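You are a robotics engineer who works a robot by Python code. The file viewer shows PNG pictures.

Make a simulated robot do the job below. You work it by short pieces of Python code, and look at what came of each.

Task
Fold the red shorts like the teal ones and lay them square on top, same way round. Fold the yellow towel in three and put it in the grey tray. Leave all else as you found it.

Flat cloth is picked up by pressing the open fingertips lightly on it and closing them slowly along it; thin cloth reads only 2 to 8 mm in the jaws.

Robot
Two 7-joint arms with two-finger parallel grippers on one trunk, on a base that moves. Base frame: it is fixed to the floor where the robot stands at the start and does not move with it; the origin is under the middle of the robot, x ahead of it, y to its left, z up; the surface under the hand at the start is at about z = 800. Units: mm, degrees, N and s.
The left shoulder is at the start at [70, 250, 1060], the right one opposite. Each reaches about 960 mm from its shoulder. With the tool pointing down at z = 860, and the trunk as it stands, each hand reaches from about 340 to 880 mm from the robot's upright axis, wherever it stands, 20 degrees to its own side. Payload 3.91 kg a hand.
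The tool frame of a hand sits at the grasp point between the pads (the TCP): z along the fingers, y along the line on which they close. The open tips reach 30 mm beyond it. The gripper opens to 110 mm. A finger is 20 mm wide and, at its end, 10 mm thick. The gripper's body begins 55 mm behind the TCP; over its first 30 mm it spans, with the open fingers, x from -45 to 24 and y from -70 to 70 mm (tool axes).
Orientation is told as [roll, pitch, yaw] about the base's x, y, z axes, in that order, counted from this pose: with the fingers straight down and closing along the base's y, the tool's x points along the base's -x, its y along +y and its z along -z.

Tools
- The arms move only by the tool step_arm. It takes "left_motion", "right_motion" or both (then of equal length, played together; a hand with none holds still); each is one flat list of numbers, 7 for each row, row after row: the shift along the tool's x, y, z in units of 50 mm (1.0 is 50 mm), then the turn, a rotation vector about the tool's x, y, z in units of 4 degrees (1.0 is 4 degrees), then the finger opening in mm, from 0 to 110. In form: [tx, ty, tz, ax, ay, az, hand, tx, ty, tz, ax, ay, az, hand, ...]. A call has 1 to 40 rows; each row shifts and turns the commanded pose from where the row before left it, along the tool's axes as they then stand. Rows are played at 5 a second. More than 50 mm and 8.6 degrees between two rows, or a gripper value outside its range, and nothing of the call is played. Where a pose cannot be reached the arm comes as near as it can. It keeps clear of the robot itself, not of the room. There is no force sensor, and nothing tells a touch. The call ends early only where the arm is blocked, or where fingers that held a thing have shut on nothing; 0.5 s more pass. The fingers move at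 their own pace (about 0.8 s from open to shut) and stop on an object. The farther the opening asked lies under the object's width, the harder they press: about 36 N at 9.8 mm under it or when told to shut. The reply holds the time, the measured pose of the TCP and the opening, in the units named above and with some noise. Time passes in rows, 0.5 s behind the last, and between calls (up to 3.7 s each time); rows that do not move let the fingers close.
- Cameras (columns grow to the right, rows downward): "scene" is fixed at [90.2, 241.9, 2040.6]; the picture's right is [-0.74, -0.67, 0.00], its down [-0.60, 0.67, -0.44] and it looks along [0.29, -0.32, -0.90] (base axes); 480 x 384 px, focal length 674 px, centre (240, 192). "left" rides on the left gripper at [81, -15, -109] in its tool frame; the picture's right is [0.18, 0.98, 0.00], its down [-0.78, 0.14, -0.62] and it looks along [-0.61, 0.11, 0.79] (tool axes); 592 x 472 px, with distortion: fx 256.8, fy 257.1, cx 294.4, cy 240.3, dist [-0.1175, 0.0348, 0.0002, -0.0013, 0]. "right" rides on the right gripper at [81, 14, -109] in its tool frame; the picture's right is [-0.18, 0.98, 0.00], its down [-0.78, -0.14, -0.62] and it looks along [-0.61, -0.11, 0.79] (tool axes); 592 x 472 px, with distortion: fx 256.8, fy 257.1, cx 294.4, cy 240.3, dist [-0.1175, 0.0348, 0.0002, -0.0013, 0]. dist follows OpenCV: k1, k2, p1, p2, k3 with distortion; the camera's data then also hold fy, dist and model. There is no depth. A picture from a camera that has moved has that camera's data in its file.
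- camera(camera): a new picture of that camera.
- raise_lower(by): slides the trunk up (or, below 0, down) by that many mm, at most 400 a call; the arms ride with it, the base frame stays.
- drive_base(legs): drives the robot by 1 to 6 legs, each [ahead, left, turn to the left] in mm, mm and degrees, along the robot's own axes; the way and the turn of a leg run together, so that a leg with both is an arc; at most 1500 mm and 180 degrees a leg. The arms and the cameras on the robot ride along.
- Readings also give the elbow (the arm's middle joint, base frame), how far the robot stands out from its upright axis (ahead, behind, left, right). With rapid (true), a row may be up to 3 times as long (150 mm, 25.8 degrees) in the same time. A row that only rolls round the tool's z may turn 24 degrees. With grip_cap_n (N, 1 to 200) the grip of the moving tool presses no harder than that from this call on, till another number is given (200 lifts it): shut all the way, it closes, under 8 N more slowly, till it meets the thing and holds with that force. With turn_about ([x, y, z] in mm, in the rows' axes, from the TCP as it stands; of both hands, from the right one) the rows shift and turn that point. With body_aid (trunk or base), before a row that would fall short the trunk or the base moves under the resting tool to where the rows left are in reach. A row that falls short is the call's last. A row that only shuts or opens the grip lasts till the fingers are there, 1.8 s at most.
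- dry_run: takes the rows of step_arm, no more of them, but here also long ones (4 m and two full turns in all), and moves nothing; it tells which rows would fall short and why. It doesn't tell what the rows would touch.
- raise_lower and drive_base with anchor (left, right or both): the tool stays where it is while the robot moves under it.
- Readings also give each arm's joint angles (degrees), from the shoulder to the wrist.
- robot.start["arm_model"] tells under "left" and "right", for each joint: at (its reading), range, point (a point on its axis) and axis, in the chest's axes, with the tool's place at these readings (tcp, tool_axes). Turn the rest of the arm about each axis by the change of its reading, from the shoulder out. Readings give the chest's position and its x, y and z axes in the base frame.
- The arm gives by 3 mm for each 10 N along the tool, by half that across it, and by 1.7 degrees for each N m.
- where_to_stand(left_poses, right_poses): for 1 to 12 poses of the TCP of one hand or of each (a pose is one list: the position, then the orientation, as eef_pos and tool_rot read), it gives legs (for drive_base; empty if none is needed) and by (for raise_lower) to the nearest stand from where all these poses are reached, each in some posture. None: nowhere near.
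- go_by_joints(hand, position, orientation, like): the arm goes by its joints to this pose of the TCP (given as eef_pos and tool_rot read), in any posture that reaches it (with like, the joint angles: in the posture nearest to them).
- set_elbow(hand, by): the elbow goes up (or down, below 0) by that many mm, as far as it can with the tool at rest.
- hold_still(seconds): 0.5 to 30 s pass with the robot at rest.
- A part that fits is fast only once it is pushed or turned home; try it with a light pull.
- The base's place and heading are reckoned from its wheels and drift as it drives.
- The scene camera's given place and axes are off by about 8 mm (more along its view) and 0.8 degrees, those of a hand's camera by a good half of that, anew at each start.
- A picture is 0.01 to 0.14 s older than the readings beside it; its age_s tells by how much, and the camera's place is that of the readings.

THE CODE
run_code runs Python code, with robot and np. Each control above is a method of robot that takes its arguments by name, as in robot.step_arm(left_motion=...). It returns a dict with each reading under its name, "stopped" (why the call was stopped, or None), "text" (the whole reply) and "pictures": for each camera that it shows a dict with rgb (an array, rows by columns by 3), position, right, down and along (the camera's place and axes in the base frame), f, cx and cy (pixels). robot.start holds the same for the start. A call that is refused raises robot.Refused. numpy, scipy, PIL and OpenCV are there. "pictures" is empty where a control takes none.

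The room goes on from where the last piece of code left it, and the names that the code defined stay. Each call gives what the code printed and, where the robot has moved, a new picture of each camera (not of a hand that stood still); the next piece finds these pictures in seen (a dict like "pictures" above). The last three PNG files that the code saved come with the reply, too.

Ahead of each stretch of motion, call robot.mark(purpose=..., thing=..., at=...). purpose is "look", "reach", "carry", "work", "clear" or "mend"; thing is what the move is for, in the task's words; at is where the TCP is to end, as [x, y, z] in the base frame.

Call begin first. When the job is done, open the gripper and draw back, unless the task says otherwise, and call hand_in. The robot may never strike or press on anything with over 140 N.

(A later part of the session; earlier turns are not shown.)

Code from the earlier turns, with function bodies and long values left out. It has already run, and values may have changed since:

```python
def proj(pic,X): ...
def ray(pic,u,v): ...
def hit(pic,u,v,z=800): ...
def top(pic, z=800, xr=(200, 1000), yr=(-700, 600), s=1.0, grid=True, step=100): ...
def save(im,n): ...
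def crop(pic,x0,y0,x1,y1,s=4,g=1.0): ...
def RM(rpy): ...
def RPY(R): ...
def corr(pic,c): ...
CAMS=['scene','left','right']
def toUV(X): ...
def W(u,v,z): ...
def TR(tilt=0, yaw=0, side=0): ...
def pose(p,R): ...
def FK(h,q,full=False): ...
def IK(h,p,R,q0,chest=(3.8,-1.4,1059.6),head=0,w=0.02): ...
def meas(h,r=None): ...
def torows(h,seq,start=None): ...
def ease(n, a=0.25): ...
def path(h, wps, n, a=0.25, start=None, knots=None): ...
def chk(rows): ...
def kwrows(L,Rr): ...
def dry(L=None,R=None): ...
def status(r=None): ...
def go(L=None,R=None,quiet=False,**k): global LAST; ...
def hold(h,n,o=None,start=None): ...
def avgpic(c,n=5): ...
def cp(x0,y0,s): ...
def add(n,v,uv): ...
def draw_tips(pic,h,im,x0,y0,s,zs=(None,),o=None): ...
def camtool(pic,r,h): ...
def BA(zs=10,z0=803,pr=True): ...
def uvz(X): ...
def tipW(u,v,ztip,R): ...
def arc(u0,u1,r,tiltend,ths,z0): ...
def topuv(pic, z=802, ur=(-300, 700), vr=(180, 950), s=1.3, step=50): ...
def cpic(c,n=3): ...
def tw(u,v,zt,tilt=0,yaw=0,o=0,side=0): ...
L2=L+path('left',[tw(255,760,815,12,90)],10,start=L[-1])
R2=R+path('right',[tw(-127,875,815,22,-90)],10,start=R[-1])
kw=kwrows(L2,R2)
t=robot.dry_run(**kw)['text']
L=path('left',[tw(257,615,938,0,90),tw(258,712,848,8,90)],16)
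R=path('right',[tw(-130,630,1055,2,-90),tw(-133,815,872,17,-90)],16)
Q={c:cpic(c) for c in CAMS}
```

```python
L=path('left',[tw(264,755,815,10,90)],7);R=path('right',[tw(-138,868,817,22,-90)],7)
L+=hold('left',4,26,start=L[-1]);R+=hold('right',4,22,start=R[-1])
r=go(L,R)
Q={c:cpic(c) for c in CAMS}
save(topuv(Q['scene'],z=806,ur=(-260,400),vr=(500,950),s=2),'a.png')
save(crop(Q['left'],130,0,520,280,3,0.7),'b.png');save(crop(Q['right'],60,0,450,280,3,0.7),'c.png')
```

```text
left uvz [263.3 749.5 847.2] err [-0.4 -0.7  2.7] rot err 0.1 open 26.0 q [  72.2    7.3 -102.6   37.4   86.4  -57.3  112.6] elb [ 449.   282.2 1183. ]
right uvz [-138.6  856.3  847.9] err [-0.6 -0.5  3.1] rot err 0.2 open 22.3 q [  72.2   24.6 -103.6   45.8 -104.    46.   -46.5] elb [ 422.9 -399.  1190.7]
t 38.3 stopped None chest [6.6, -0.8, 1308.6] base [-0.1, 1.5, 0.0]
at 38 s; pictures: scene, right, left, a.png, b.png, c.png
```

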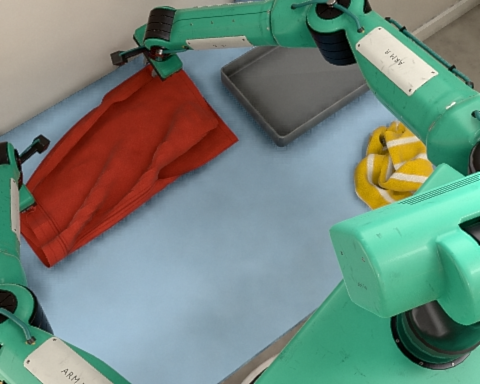

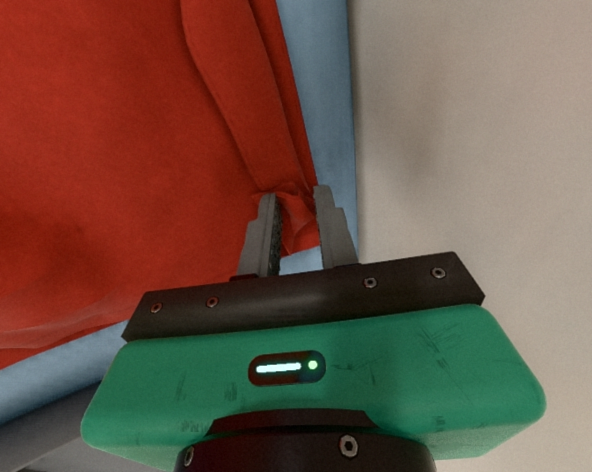

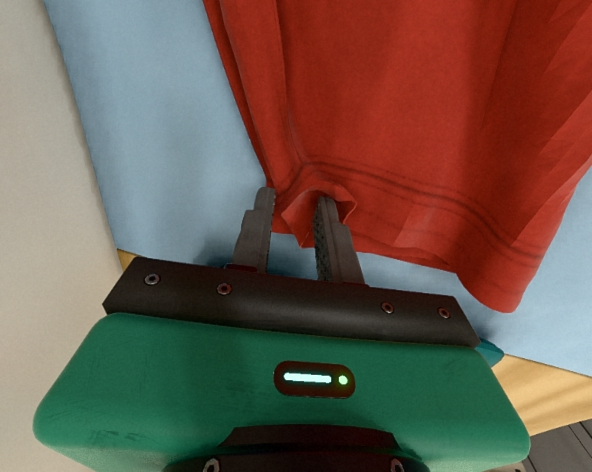

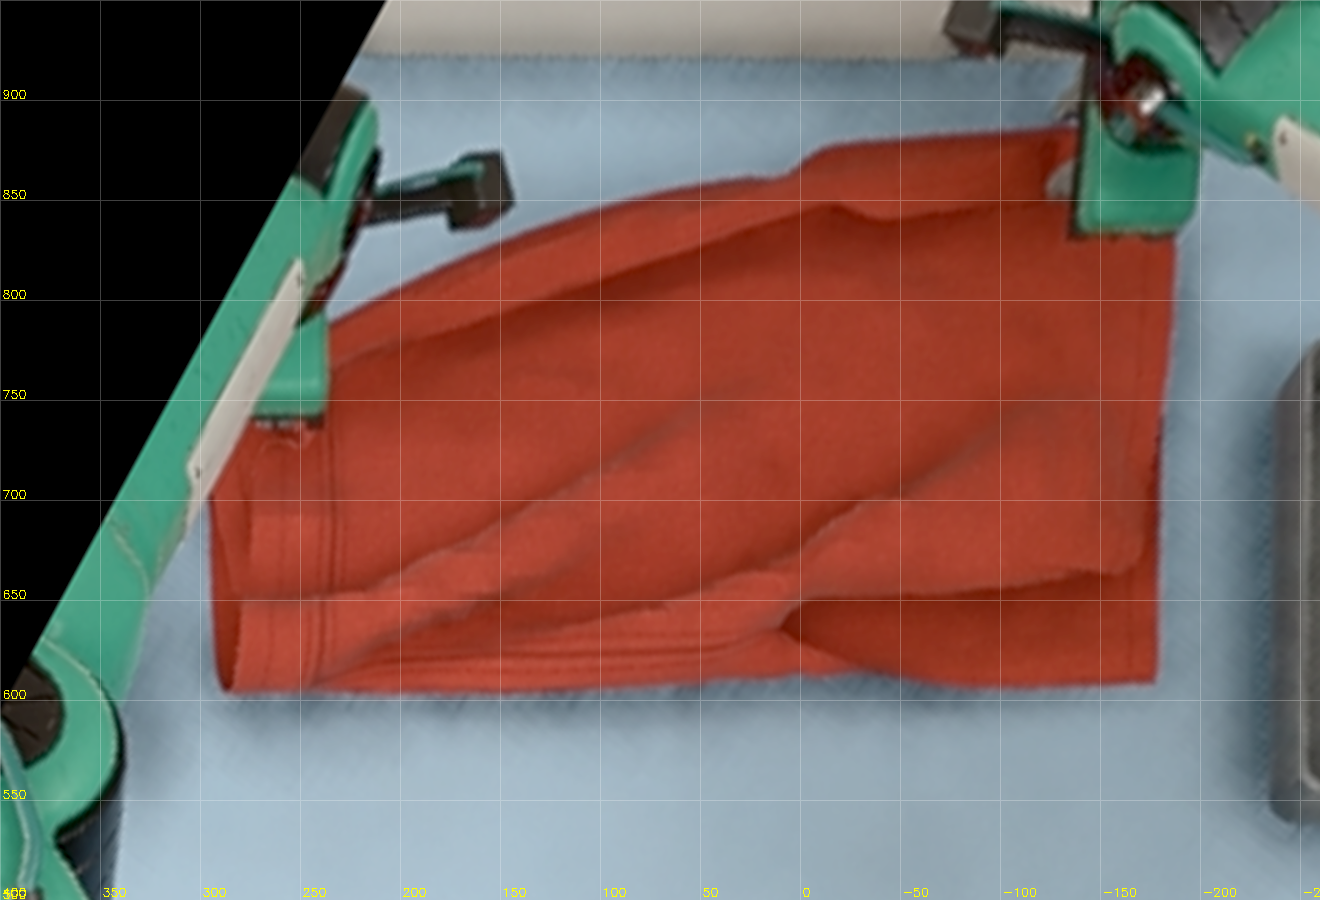

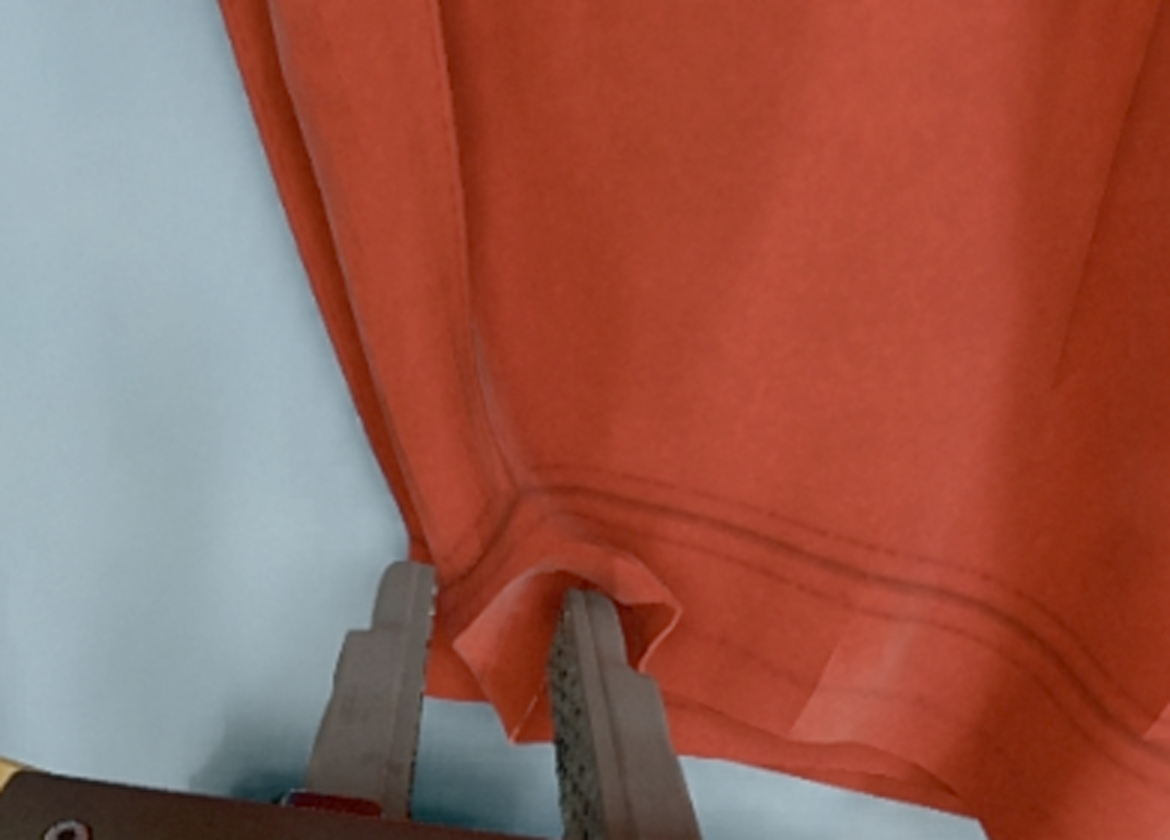

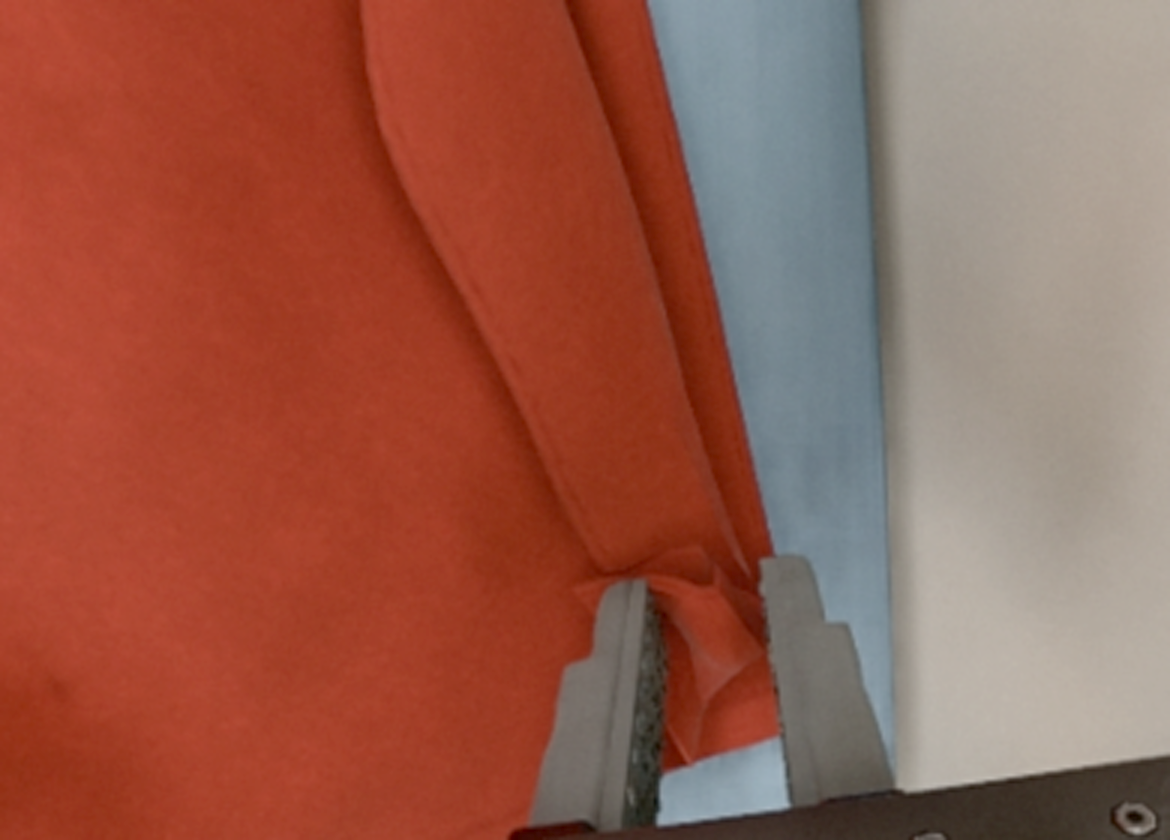

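```python
robot.mark(purpose="mend",thing="red shorts",at=[float(x) for x in tw(-138,868,811,22,-90)[0]])
L=path('left',[tw(264,755,809,10,90,o=22)],2,a=0);R=path('right',[tw(-138,868,811,22,-90,o=19)],2,a=0)
L+=hold('left',4,0,start=L[-1]);R+=hold('right',4,0,start=R[-1])
r=go(L,R)
Q={c:cpic(c,1) for c in ('left','right')}
save(crop(Q['left'],200,120,400,280,4,0.7),'b.png');save(crop(Q['right'],200,120,400,280,4,0.7),'c.png')
```

```text
left uvz [263.5 748.5 841.1] err [-1.4 -0.3  2.6] rot err 0.2 open 2.7 q [  71.5    6.9 -102.2   36.2   86.3  -57.   111.8] elb [ 447.2  277.9 1177.9]
right uvz [-138.6  856.3  843.5] err [-0.6 -0.5  4.7] rot err 0.2 open 8.1 q [  71.8   24.1 -103.6   45.  -104.2   45.6  -46.3] elb [ 423. -396. 1188.]
t 49.9 stopped None chest [6.0, -0.6, 1308.5] base [-0.1, 1.5, 0.0]
at 50 s; pictures: scene, right, left, b.png, c.png
```

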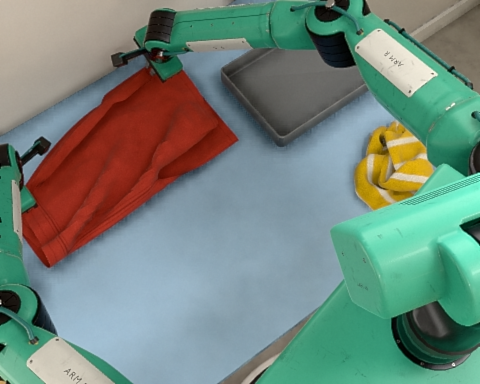

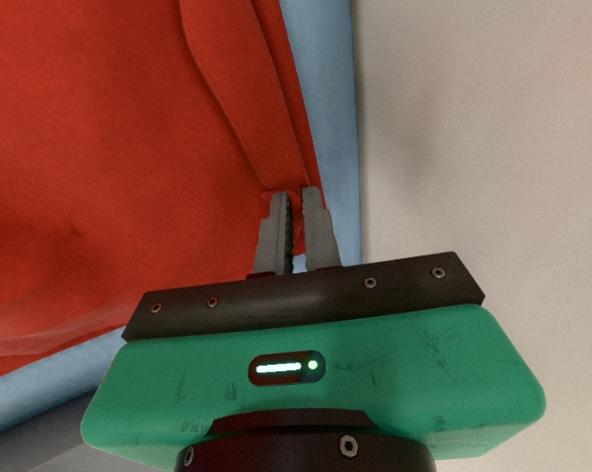

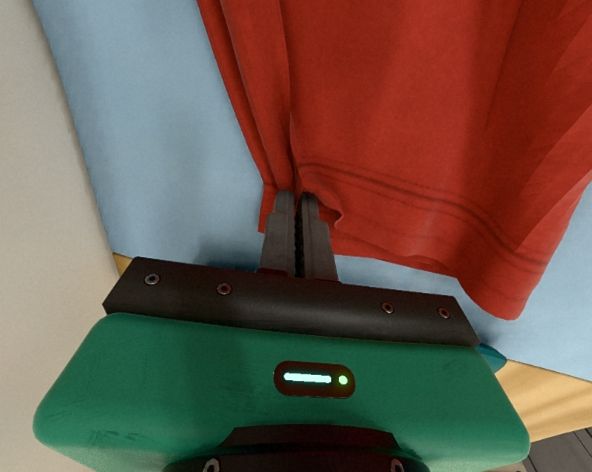

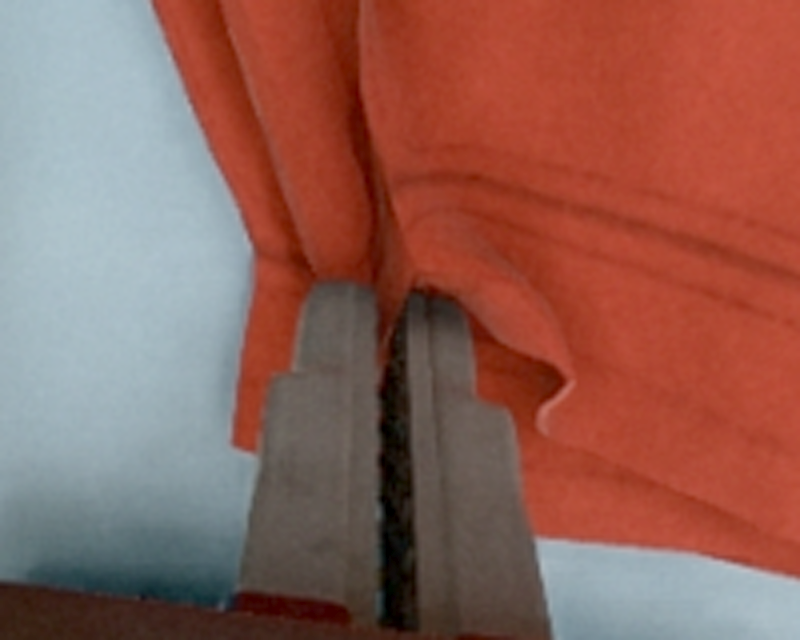

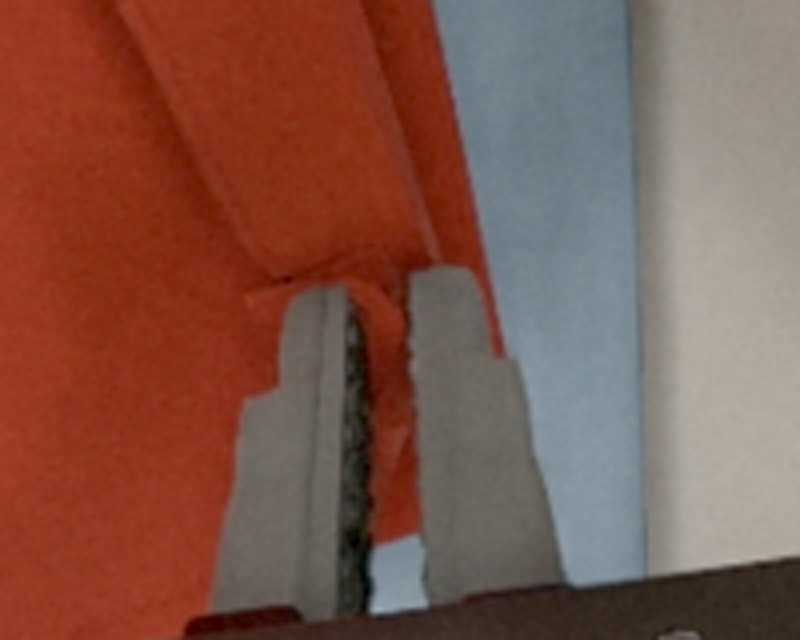

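```python
L=path('left',[tw(261,680,890,4,90),tw(260,585,955,0,90),tw(260,540,918,0,90)],20,knots=[0,.38,.74,1])
R=path('right',[tw(-133,730,965,8,-90),tw(-131,585,1080,0,-90),tw(-131,492,1008,0,-90)],20,knots=[0,.38,.74,1])
kw=kwrows(L,R);t=robot.dry_run(**kw)['text'];print({k:chk(v) for k,v in kw.items()},t)
if 'every row is in reach' in t:
    robot.mark(purpose="mend",thing="red shorts",at=[float(x) for x in R[-1][0]])
    r=go(L,R)
    Q={c:cpic(c) for c in CAMS}
    save(crop(Q['scene'],0,30,300,330,4,0.7),'a.png')
    save(crop(Q['left'],80,0,400,280,3,0.7),'b.png');save(crop(Q['right'],200,0,540,260,3,0.7),'c.png')
```

```text
{'left_motion': (20, np.float64(22.6), np.float64(1.0)), 'right_motion': (20, np.float64(35.8), np.float64(2.3))} every row is in reach
left uvz [259.1 538.5 950.4] err [-1.7 -0.5  2.4] rot err 0.4 open 2.7 q [  84.2   34.  -107.2   97.3   81.7  -70.1  144.1] elb [ 409.9  458.  1268.9]
right uvz [-131.   491.5 1040.6] err [-0.5  0.1  2.6] rot err 0.2 open 7.5 q [  91.2   53.9 -104.8  125.4  -97.9   78.5   -6.4] elb [ 321.  -562.1 1309.9]
t 54.8 stopped None chest [5.1, -0.7, 1309.6] base [-0.1, 1.5, 0.0]
at 55 s; pictures: scene, right, left, a.png, b.png, c.png
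```

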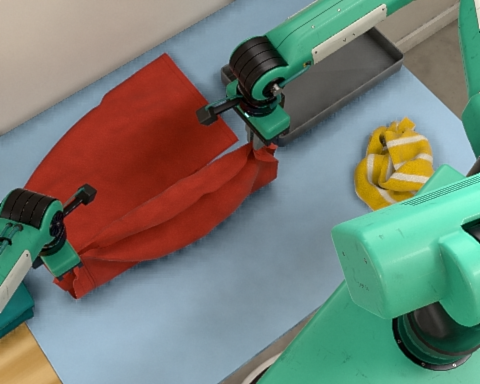

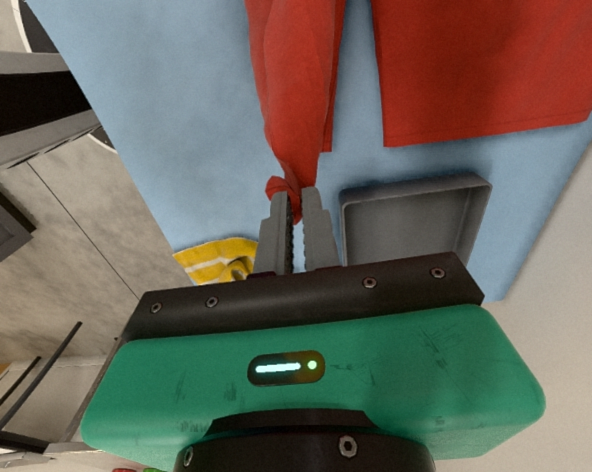

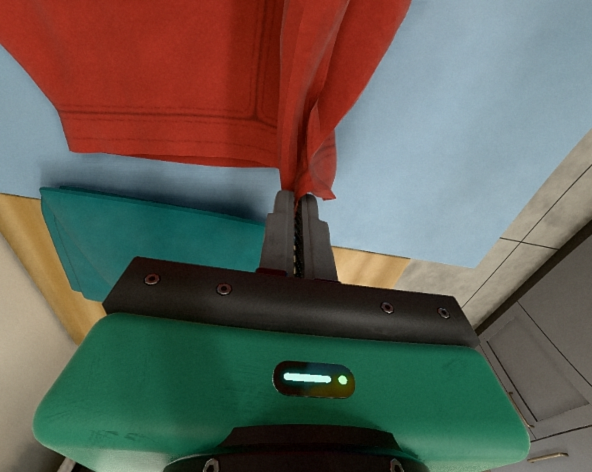

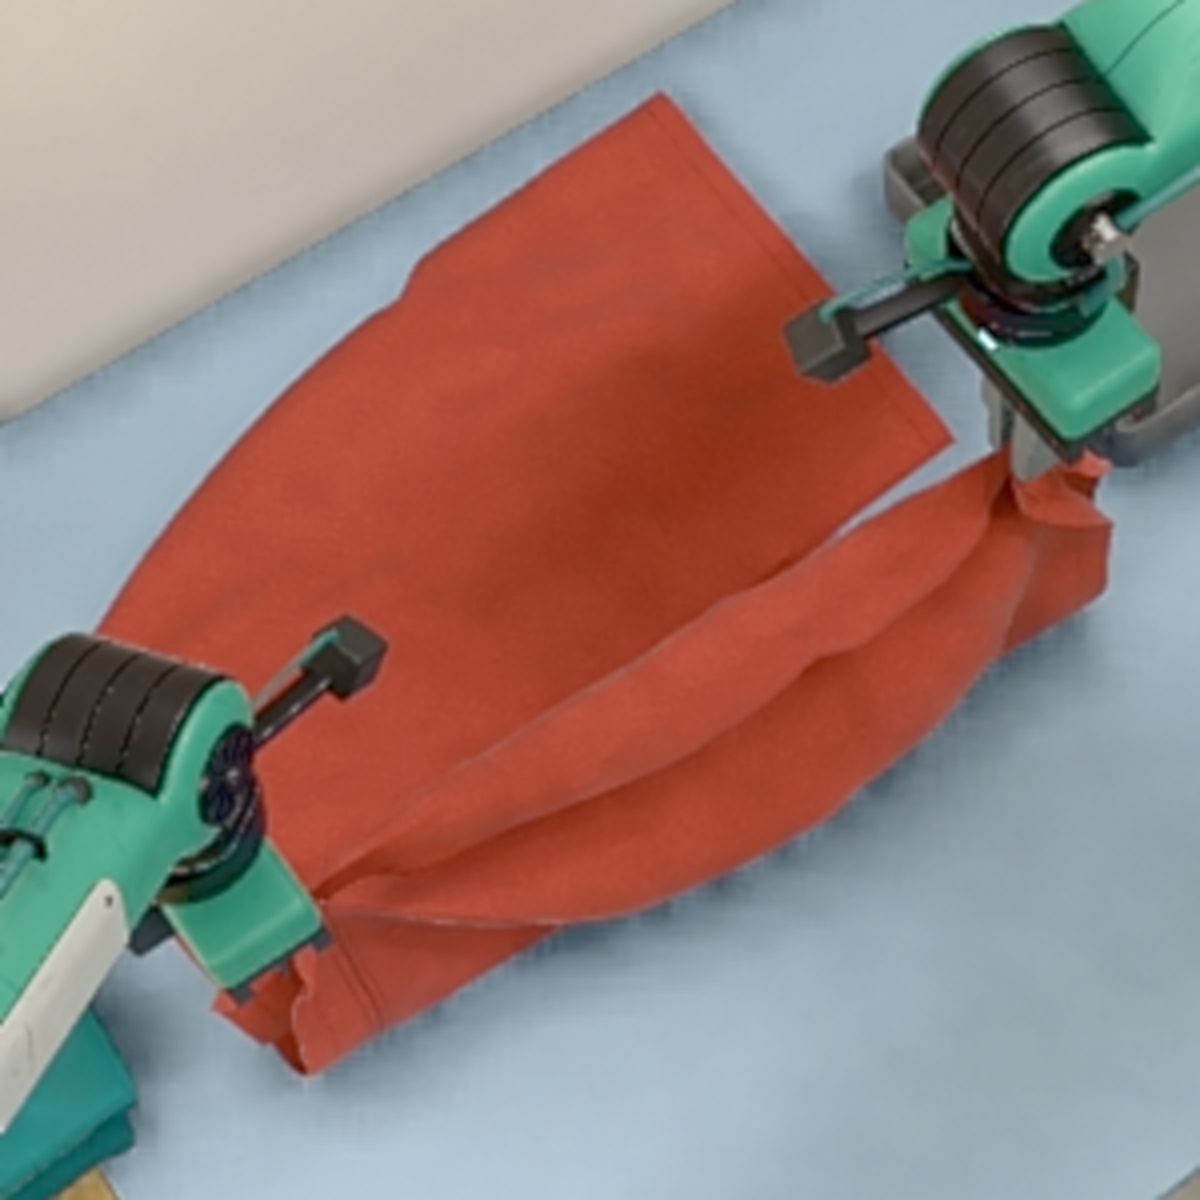

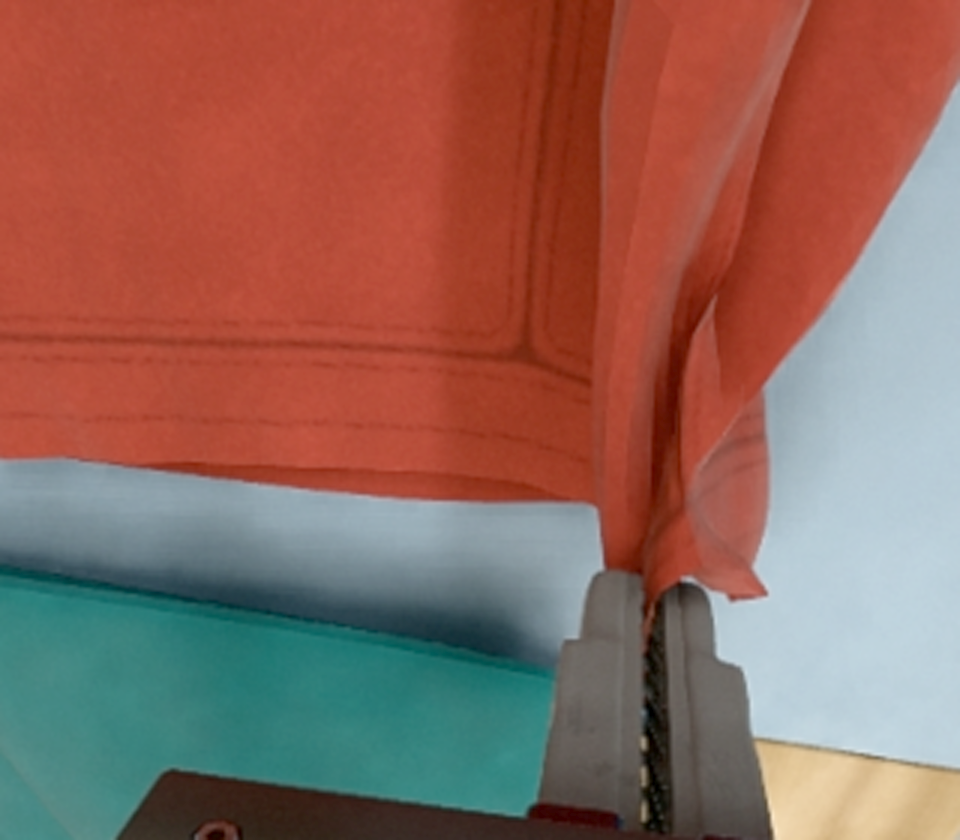

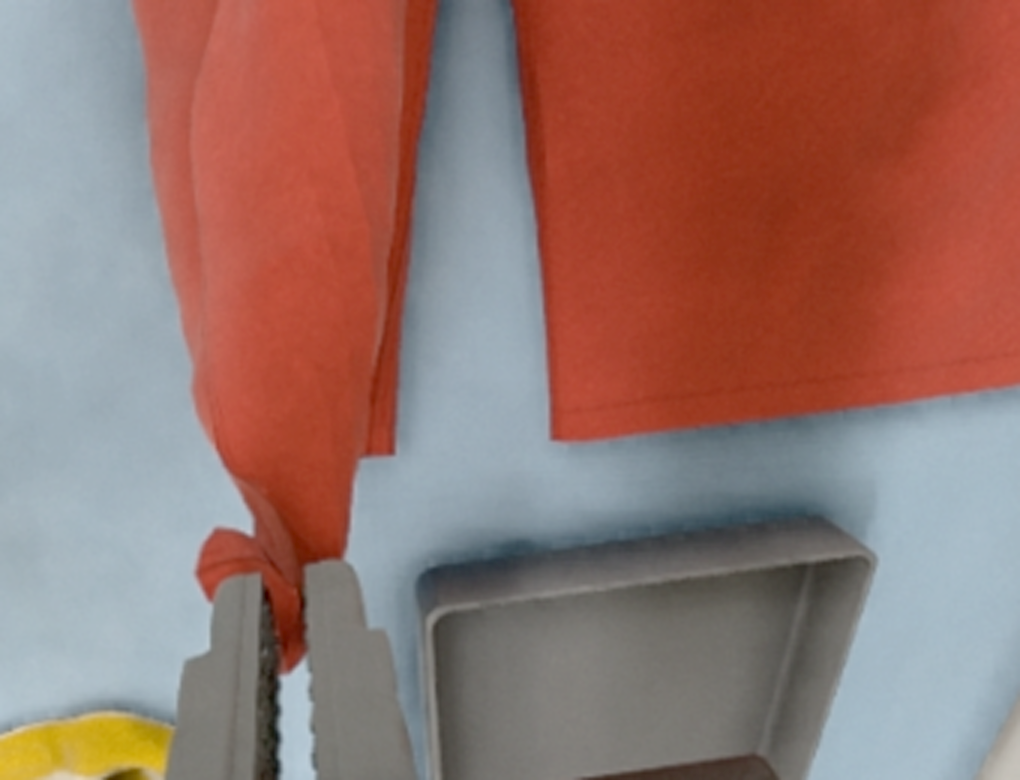

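```python
print(uvz(hit(Q['right'],331,151.5,z=803)),uvz(hit(Q['right'],384,146.5,z=803)),uvz(hit(Q['left'],256,118,z=803)))
L=path('left',[tw(262,578,903,0,90),tw(263,630,897,2,90),tw(265,680,850,6,90)],20,knots=[0,.27,.6,1],a=0.2)
R=path('right',[tw(-132,575,982,0,-90),tw(-134,680,975,4,-90),tw(-136,788,877,14,-90)],20,knots=[0,.27,.6,1],a=0.2)
robot.mark(purpose="work",thing="red shorts",at=[float(x) for x in tw(-137,850,815,20,-90)[0]])
r=go(L,R)
def look3():
    global Q
    Q={c:cpic(c) for c in CAMS}
    save(topuv(Q['scene'],z=806,ur=(-260,400),vr=(500,950),s=2),'a.png')
    save(crop(Q['left'],130,0,592,330,3,0.7),'b.png');save(crop(Q['right'],0,0,450,330,3,0.7),'c.png')
look3()
```

```text
[-179.1  534.   803. ] [-184.   608.1  803. ] [238.5 581.2 803. ]
left uvz [264.5 675.8 881.9] err [-1.2 -0.2  2.1] rot err 0.1 open 2.7 q [  77.2   19.6 -105.5   64.2   83.2  -62.   127.1] elb [ 443.   366.1 1220.2]
right uvz [-136.1  780.5  908.1] err [-0.3 -0.1  2. ] rot err 0.1 open 7.6 q [  79.7   34.7 -106.    69.8 -103.3   57.5  -36.2] elb [ 403.  -462.1 1244.1]
t 59.4 stopped None chest [6.3, -0.6, 1310.0] base [-0.1, 1.5, 0.0]
at 59 s; pictures: scene, right, left, a.png, b.png, c.png
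```

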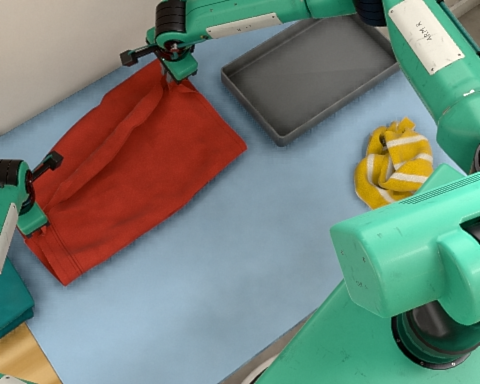

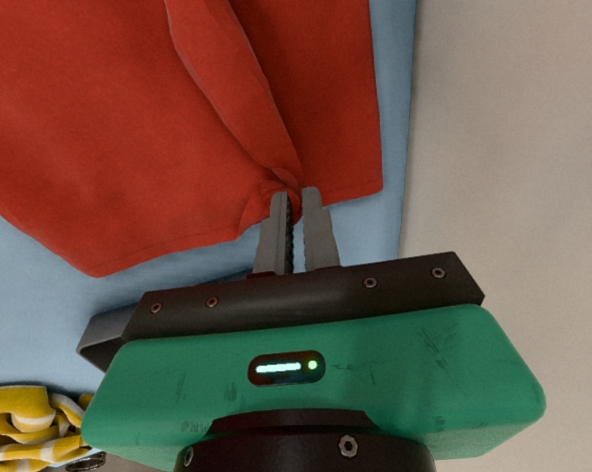

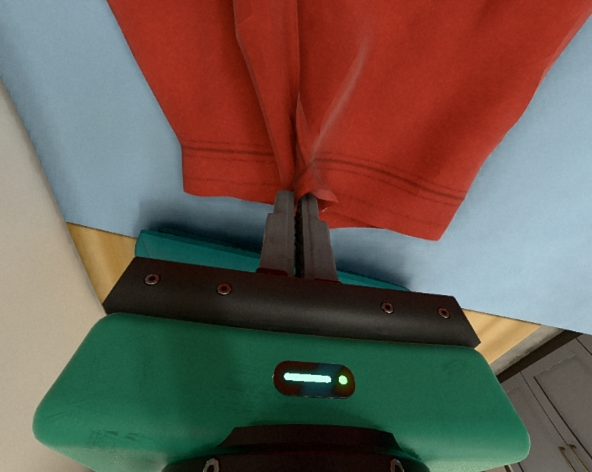

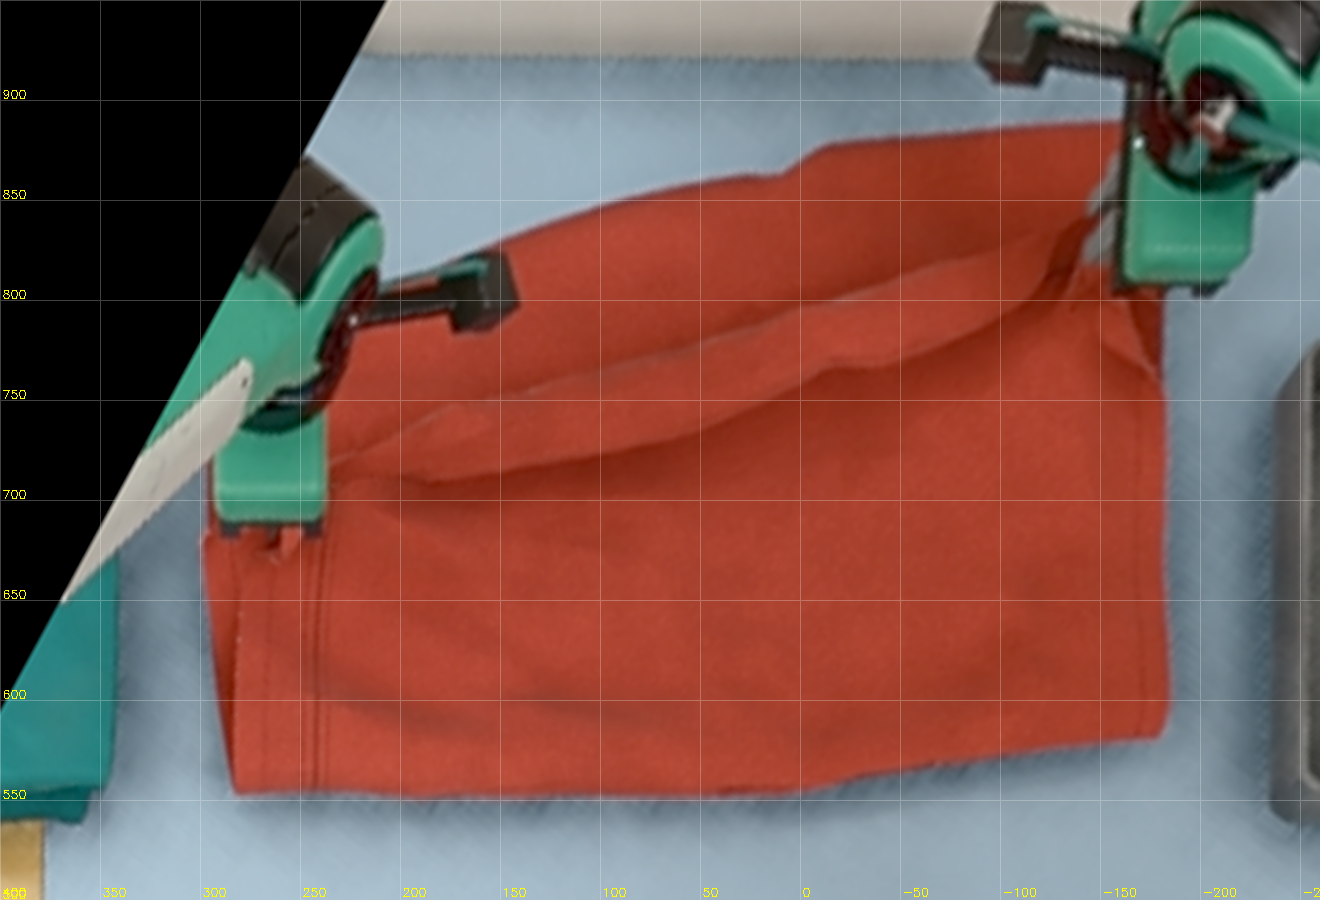

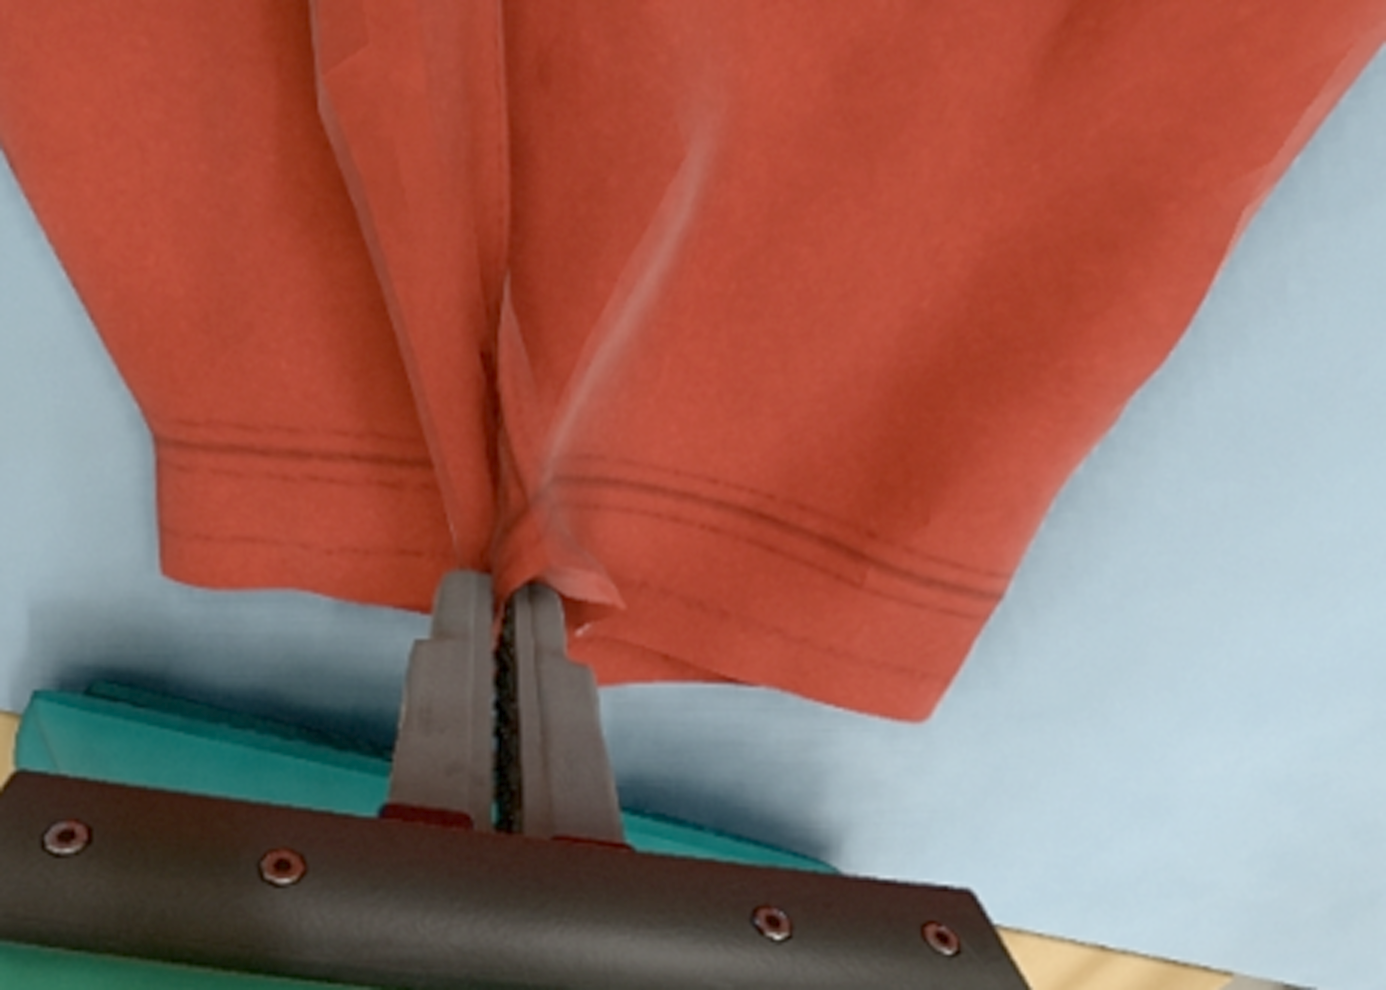

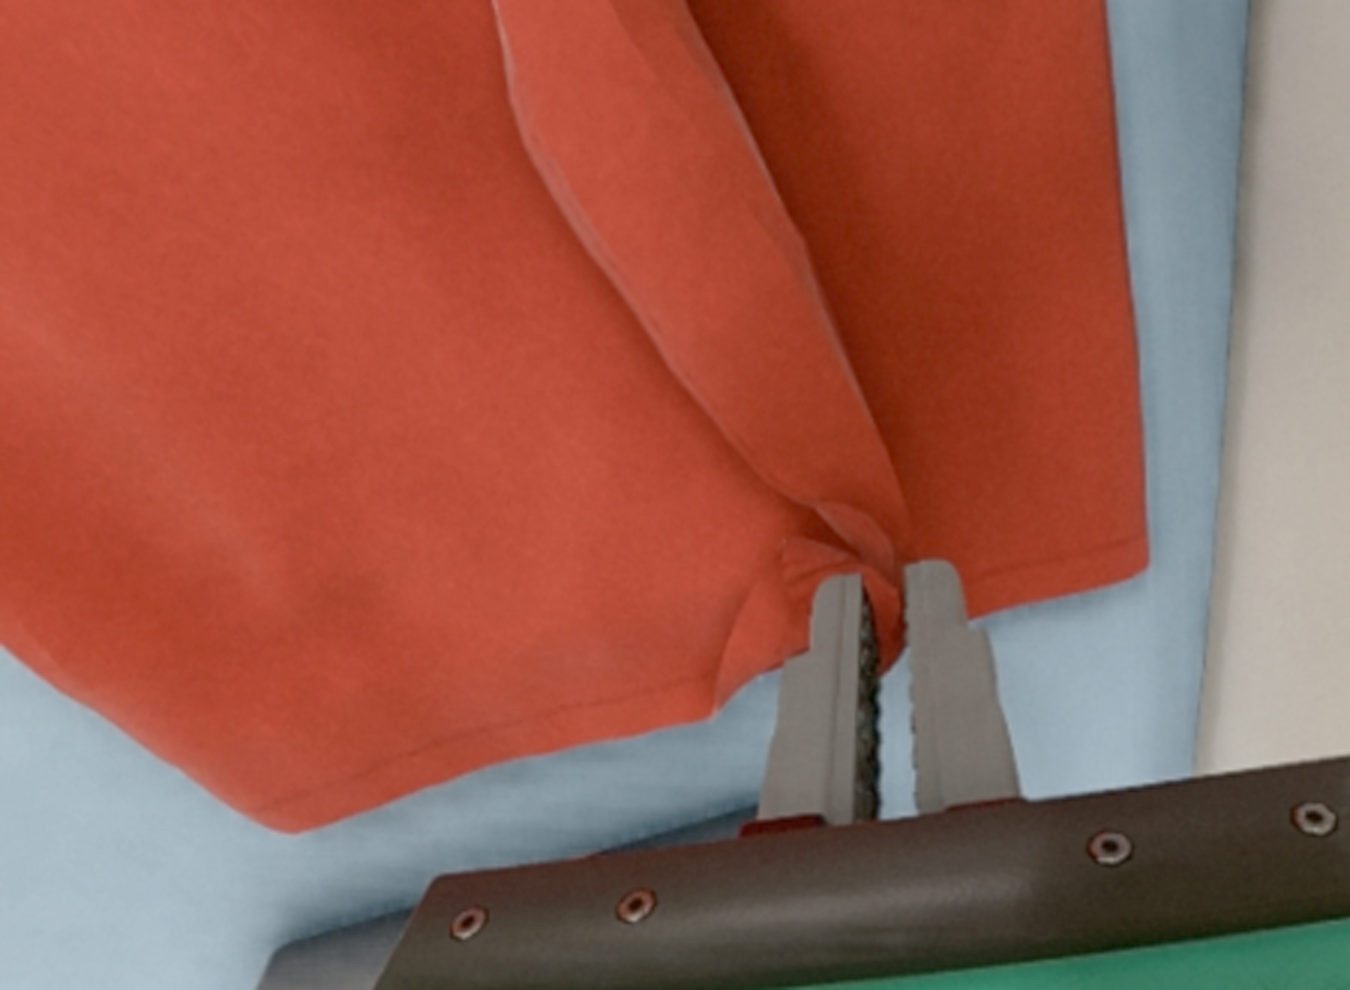

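```python
L=path('left',[tw(267,724,814,9,90)],7);R=path('right',[tw(-139,853,817,21,-90)],7)
L+=hold('left',3,24,start=L[-1]);R+=hold('right',3,24,start=R[-1])
r=go(L,R,quiet=True)
robot.mark(purpose="clear",thing="red shorts",at=[float(x) for x in tw(-125,840,880,20,-90)[0]])
L=path('left',[tw(272,730,840,9,90,24),tw(255,720,880,8,90,24)],6);R=path('right',[tw(-144,856,843,21,-90,24),tw(-125,835,882,20,-90,24)],6)
r=go(L,R)
look3()
```

```text
left uvz [254.5 715.3 912.3] err [-0.6 -0.4  2.6] rot err 0.4 open 24.4 q [  79.    15.8 -103.7   57.9   84.4  -63.   124.4] elb [ 451.9  339.9 1228.9]
right uvz [-125.   824.5  913.4] err [-0.3  0.1  3.2] rot err 0.2 open 23.9 q [  79.2   30.9 -105.1   62.6 -106.5   53.8  -37.2] elb [ 416.  -439.  1237.1]
t 64.1 stopped None chest [6.5, -0.7, 1308.7] base [-0.1, 1.5, 0.0]
at 64 s; pictures: scene, right, left, a.png, b.png, c.png
```

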